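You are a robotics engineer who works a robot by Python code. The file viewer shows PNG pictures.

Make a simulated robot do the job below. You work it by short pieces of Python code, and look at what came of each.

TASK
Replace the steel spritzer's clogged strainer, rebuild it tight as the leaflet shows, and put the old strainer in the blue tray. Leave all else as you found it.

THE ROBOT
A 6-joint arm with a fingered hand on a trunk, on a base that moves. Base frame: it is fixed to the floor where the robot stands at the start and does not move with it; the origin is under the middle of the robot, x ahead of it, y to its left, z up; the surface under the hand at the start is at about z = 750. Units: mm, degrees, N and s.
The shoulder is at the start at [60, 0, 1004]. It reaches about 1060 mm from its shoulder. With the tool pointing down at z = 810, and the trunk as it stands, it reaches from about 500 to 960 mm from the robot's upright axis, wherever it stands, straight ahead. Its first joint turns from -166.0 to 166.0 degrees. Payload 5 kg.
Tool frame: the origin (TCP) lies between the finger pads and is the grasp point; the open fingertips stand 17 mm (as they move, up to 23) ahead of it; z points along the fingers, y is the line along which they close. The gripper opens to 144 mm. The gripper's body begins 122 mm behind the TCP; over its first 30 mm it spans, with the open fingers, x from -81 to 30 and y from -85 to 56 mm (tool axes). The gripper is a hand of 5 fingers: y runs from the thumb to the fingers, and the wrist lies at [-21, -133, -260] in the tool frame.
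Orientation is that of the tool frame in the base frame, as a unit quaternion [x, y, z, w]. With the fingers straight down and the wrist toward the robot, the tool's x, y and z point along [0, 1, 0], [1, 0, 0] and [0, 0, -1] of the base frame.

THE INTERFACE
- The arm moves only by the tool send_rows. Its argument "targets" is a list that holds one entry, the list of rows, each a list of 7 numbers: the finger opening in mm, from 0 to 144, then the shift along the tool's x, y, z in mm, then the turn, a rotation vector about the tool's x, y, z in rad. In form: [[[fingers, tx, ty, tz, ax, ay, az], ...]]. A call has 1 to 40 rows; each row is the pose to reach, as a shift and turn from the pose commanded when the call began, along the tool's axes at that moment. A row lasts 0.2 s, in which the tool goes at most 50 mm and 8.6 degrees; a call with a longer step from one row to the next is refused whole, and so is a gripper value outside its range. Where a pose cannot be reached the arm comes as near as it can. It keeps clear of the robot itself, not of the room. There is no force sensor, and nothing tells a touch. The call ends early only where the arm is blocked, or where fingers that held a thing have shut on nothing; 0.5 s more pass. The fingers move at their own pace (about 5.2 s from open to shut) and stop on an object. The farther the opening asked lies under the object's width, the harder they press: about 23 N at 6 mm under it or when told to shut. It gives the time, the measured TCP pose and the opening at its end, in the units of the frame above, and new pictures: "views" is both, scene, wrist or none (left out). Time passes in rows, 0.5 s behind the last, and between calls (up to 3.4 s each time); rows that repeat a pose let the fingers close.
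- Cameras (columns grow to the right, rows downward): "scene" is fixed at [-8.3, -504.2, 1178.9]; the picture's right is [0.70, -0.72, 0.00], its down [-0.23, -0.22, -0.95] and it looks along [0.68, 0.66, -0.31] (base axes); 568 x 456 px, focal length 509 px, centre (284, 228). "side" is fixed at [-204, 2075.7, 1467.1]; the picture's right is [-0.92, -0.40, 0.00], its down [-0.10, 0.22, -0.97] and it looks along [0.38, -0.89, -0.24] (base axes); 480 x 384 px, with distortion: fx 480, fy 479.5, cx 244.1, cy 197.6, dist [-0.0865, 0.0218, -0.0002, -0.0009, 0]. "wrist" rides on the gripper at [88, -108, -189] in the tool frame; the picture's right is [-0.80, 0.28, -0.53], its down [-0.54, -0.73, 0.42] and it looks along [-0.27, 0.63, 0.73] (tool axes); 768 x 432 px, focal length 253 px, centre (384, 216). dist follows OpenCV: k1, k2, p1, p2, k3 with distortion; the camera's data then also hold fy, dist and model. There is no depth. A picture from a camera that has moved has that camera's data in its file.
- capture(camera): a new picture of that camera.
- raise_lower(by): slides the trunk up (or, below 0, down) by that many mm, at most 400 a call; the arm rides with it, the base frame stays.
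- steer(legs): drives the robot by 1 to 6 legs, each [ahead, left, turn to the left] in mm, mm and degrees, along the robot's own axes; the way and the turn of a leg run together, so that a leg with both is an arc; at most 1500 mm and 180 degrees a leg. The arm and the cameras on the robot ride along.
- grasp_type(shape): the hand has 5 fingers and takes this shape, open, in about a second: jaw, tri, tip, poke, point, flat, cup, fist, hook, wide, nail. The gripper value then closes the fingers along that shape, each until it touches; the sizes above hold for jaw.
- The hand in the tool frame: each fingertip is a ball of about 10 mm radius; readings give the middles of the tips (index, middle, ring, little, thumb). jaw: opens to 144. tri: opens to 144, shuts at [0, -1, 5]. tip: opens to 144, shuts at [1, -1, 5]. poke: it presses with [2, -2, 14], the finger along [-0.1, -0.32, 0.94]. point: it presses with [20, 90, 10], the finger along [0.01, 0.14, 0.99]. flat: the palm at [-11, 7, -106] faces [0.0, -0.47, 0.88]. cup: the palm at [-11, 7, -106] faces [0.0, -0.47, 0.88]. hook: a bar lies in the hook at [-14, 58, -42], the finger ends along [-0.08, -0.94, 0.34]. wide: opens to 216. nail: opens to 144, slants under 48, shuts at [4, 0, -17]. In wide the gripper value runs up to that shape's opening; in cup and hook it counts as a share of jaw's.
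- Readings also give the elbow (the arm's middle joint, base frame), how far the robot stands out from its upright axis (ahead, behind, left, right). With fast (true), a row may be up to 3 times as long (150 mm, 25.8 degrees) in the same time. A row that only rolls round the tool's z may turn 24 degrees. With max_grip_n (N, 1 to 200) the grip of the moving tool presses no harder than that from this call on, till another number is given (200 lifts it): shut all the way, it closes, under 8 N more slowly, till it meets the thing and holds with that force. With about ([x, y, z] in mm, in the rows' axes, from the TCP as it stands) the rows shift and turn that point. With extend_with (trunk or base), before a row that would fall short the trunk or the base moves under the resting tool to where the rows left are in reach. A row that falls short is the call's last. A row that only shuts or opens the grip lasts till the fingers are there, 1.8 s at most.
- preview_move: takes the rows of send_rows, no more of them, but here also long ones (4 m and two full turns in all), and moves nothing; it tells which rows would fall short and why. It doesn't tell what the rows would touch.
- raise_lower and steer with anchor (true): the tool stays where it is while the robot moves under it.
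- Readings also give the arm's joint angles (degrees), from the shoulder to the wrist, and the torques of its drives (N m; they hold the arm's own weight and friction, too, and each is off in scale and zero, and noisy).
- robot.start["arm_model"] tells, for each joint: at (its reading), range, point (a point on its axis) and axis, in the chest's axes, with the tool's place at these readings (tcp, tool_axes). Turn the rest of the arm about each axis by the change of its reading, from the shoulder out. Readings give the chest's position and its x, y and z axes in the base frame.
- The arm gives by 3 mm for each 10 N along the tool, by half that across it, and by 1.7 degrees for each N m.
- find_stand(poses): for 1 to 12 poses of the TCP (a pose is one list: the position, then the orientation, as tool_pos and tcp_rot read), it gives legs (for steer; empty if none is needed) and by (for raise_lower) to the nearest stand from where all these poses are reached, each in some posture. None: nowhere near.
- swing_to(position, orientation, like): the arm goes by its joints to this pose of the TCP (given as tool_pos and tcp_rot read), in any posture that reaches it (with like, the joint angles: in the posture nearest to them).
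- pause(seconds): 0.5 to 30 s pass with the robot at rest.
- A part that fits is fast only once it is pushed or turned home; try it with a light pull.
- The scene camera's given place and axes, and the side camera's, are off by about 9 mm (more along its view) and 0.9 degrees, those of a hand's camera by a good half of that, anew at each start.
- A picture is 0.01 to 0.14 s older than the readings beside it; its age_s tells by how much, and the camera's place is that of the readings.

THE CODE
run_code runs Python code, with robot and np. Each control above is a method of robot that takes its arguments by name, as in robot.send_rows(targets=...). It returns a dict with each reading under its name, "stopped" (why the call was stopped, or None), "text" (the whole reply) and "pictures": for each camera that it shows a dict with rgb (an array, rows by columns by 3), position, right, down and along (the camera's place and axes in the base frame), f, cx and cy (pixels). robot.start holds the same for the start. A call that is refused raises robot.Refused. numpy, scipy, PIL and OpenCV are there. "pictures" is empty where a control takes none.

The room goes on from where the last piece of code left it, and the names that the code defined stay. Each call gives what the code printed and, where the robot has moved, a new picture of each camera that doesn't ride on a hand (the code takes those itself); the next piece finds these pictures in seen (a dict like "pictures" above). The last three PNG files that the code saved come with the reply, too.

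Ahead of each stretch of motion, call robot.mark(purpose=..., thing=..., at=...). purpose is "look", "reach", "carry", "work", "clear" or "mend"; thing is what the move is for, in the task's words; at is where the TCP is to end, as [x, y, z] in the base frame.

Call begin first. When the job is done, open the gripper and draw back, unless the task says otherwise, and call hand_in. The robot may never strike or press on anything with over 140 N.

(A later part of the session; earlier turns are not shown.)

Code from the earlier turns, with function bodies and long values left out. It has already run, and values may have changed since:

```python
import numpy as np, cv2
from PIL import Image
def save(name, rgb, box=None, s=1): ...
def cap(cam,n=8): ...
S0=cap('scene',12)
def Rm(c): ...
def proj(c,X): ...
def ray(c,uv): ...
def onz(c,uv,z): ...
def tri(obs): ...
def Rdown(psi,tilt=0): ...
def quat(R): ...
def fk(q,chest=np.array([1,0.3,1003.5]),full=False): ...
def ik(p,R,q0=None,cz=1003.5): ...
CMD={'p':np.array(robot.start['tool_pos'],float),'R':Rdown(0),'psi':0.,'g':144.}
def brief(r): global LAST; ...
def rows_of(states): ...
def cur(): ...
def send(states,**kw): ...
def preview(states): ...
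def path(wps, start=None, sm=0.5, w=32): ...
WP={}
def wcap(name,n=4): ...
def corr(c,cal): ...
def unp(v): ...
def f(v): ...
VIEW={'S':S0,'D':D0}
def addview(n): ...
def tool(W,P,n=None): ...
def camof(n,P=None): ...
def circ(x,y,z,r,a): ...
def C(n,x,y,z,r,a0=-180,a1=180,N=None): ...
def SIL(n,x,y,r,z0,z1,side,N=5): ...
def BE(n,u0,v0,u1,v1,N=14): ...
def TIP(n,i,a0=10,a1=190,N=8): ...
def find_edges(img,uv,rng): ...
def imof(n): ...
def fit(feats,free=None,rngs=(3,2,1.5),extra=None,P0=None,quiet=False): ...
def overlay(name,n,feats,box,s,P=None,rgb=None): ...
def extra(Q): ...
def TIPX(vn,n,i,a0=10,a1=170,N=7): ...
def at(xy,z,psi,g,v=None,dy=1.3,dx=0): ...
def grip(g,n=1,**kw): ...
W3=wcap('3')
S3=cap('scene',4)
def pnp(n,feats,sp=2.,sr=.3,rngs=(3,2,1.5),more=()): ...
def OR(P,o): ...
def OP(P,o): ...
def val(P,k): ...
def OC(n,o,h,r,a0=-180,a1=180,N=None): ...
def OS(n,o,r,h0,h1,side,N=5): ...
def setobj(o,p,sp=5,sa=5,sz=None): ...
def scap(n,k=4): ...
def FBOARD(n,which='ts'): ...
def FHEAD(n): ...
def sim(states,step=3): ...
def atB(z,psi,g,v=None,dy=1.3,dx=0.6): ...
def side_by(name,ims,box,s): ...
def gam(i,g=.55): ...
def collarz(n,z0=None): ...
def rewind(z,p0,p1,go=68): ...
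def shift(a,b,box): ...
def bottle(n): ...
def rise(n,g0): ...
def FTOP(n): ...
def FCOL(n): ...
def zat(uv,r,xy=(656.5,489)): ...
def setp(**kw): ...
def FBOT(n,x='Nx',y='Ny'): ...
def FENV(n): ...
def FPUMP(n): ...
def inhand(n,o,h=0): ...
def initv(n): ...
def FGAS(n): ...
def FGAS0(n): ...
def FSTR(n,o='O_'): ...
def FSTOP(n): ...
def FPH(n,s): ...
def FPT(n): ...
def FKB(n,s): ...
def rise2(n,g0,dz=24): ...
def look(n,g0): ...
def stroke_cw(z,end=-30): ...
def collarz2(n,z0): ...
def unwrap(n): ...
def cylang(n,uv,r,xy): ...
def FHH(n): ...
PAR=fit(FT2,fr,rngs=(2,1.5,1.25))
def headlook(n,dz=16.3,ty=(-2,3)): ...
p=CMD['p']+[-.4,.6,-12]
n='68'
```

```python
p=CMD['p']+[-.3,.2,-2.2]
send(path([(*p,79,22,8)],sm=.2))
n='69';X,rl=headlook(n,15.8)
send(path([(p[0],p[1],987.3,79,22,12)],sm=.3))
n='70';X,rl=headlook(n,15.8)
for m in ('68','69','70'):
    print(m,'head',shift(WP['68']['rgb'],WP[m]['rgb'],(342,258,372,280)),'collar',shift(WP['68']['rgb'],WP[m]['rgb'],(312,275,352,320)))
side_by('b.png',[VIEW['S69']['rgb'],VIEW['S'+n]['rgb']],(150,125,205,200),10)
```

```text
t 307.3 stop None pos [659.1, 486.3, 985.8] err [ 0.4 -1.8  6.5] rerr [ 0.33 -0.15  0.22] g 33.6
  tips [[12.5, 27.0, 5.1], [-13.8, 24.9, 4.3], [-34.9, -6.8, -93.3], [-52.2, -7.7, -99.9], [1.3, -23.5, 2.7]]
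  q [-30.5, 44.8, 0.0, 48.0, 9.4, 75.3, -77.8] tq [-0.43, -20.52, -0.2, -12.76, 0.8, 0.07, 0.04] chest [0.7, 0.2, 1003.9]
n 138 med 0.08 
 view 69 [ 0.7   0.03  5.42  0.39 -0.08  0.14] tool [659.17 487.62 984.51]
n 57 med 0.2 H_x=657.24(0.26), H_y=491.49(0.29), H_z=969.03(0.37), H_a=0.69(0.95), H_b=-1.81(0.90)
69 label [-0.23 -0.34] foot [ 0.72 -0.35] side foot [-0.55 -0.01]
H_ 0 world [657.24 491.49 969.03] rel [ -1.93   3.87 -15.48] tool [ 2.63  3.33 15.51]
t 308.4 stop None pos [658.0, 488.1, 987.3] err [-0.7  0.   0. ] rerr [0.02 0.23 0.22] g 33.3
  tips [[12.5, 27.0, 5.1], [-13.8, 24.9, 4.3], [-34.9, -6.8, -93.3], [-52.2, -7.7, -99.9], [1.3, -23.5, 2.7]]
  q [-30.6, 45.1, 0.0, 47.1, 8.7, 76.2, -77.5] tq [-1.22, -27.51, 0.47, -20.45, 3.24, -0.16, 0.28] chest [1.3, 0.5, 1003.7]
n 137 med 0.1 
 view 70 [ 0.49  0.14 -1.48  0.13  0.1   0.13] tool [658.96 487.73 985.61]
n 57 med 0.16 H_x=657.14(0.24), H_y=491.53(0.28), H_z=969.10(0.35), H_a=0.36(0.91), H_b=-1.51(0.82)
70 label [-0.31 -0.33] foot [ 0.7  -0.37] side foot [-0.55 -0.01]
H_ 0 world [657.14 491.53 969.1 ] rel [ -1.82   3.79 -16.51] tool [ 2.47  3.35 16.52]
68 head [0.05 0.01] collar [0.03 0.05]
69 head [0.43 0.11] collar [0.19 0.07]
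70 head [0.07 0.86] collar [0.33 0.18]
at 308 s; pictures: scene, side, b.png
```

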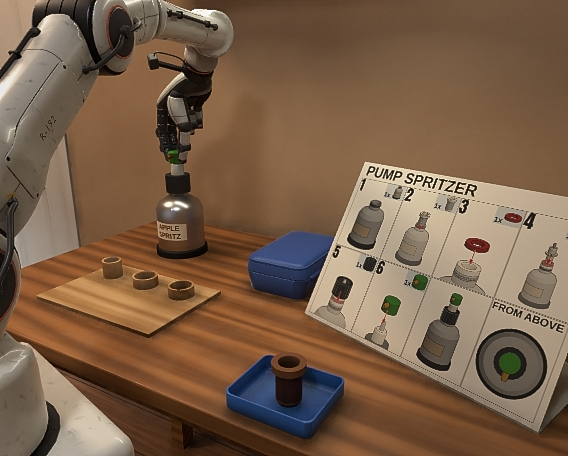

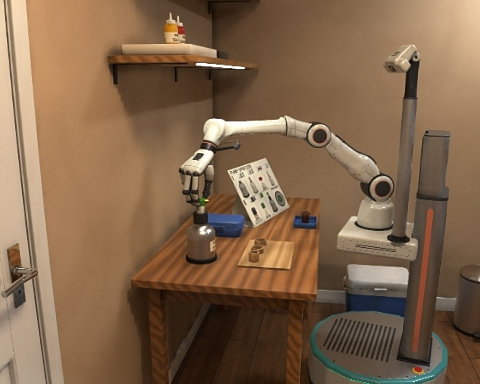

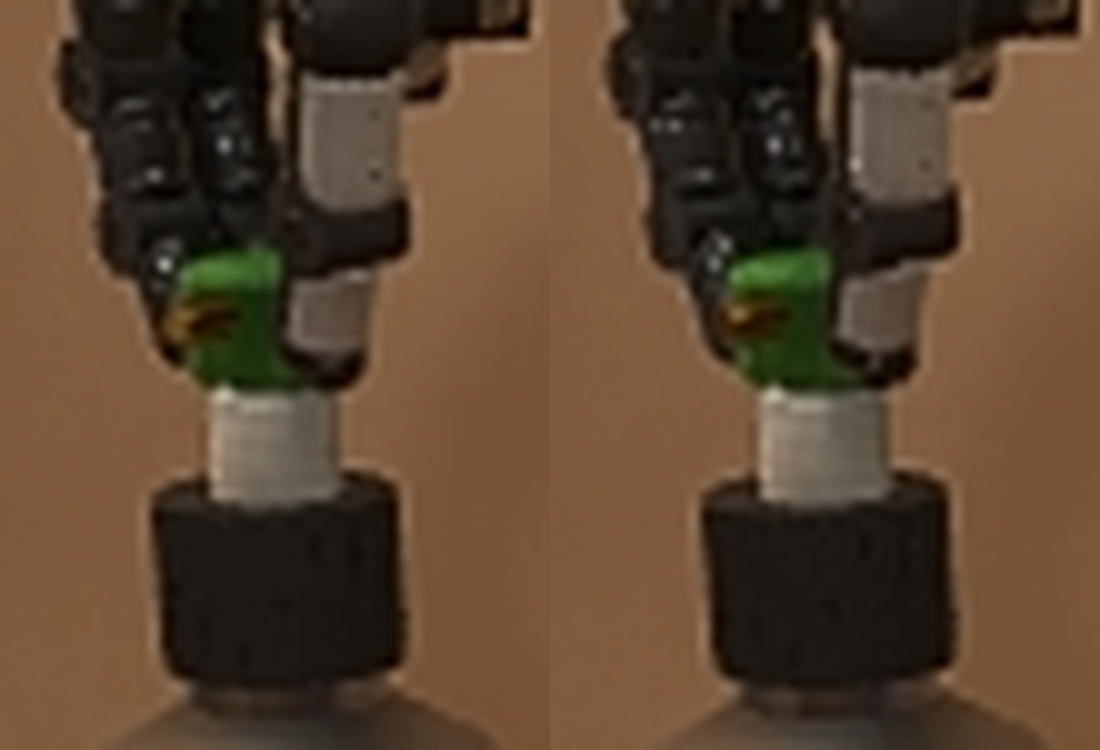

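```python
robot.mark(purpose='clear',thing="spritzer's green head",at=[560,320,1060])
p=CMD['p'].copy();p[2]=985.6
rel=[(*p,79,22),(*p,79,37),(*p,79,56)]
send(rel+list(path([(p[0],p[1],1040,78,68,100),(560,320,1060,50,100,190)],start=rel[-1])))
n='71';wcap(n,6);scap(n,8);initv(n);bottle(n)
side_by('a.png',[S0['rgb'],VIEW['S'+n]['rgb']],(130,140,230,270),7)
save('w.png',WP[n]['rgb'],(100,60,500,432),3)
d=np.abs(S0['rgb'].astype(int)-VIEW['S'+n]['rgb']).sum(2);Image.fromarray(np.clip(d*2,0,255).astype(np.uint8)).resize((1136,912)).save('d.png')
print('tray',shift(S0['rgb'],VIEW['S'+n]['rgb'],(220,405,350,445)),'box',shift(S0['rgb'],VIEW['S'+n]['rgb'],(242,226,330,305)),'board',shift(S0['rgb'],VIEW['S'+n]['rgb'],(30,285,160,340)))
```

```text
t 312.5 stop None pos [558.4, 320.1, 1059.3] err [-1.6  0.1 -0.7] rerr [-0.11  0.04  0.01] g 99.5
  tips [[13.2, 59.9, 5.7], [-12.0, 59.5, 5.1], [-35.2, -10.2, -79.1], [-52.4, -11.2, -87.9], [-1.3, -61.4, 3.3]]
  q [-25.5, 3.9, 0.0, 95.9, 4.9, 55.3, -48.2] tq [0.69, -16.84, 0.35, -19.18, 1.1, -1.19, 0.15] chest [-0.5, 0.5, 1002.9]
71 label [-0.21 -0.31] foot [ 0.51 -0.4 ] side foot [-0.42 -0.05]
tray [0.22 0.57] box [-0.02  0.08] board [0.17 0.11]
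at 312 s; pictures: scene, side, a.png, w.png, d.png
```

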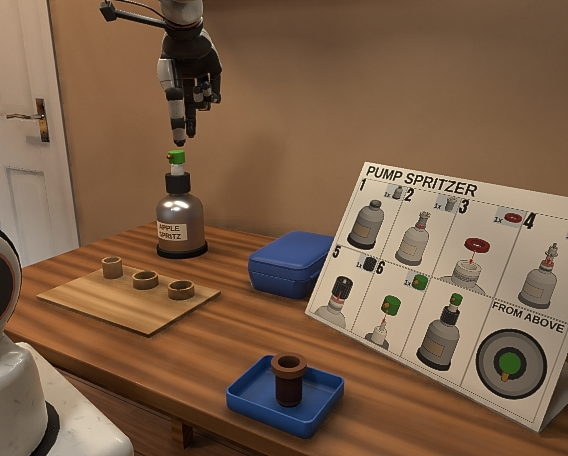

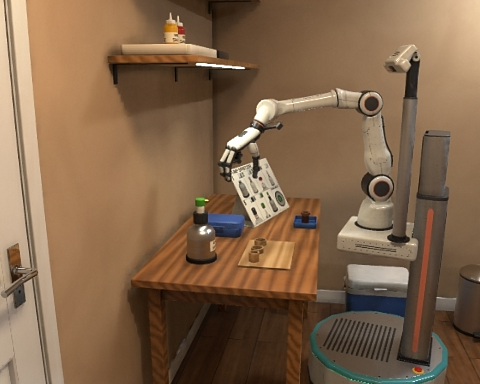

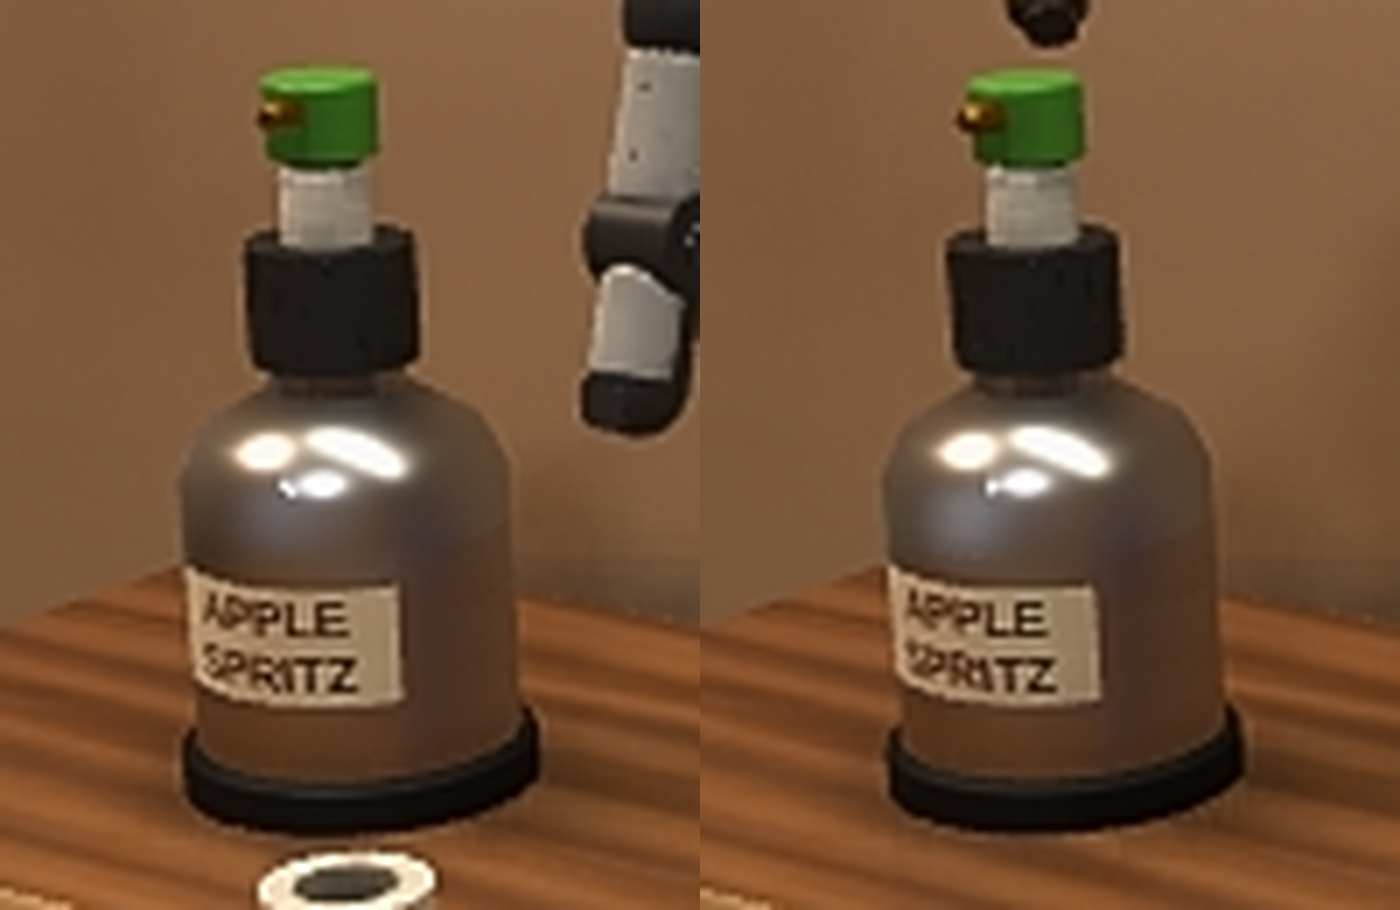

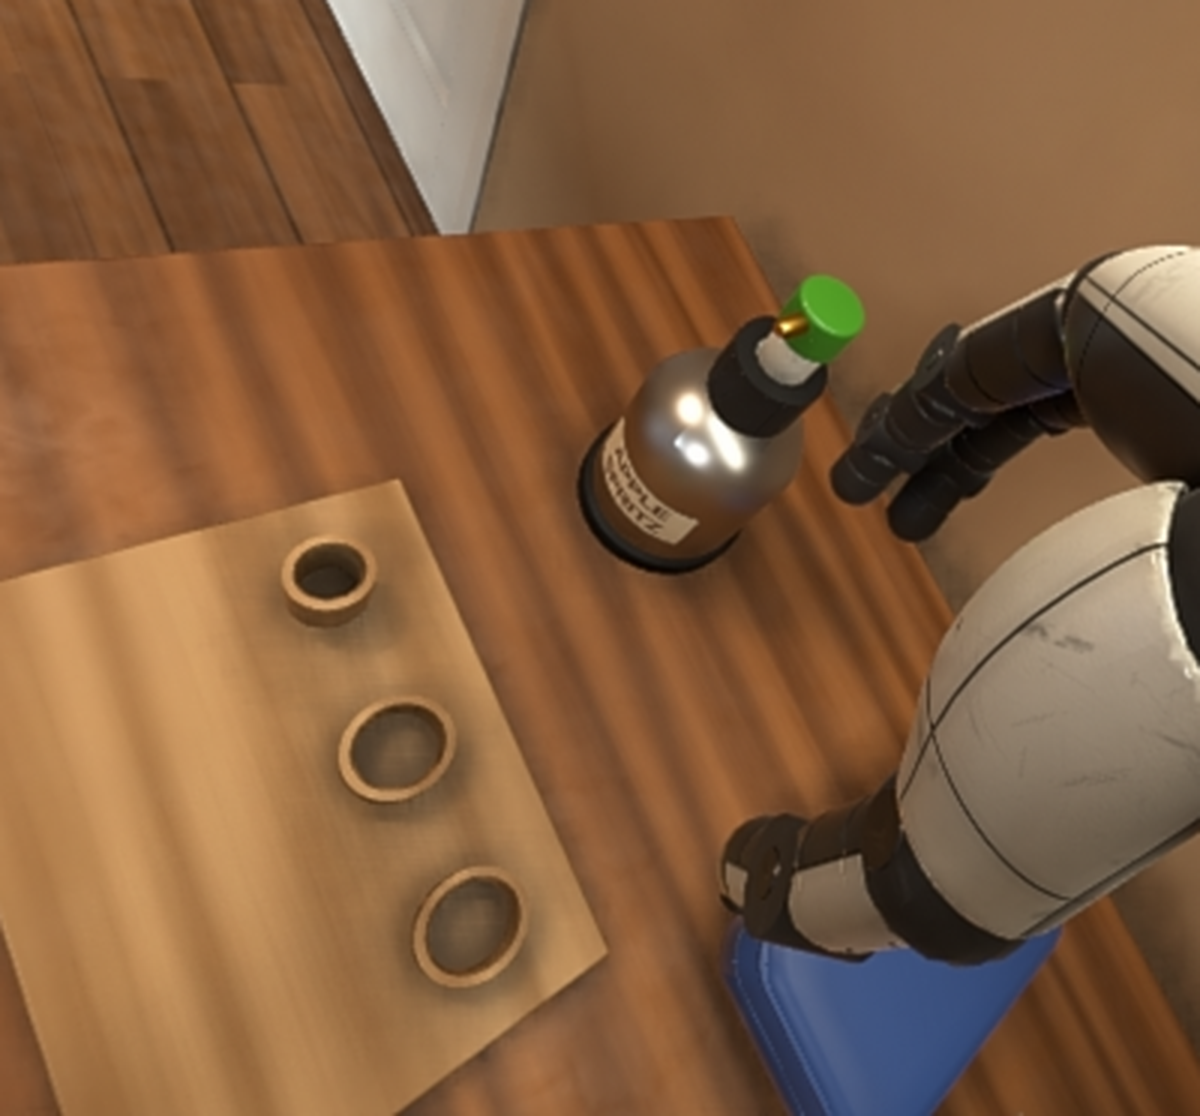

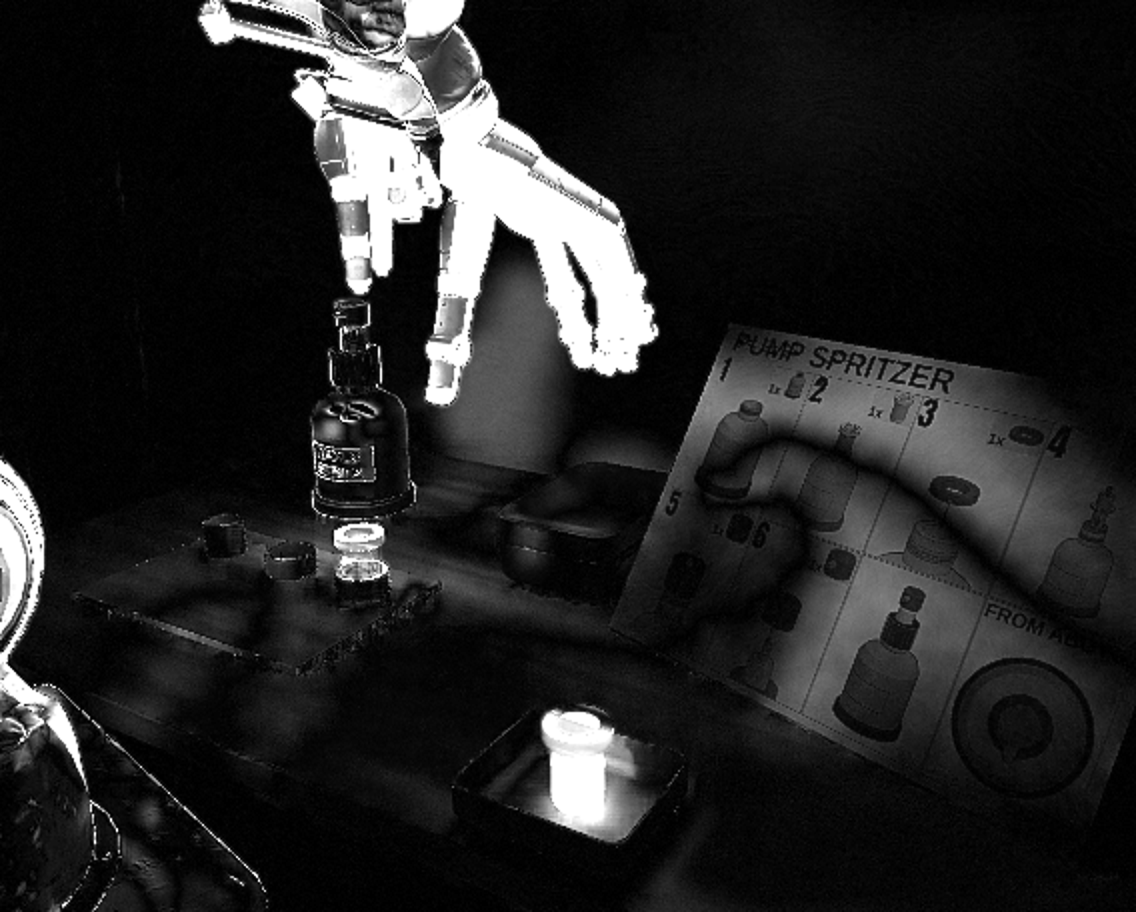

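Request:
hand_in()

```text
Handed in.
```

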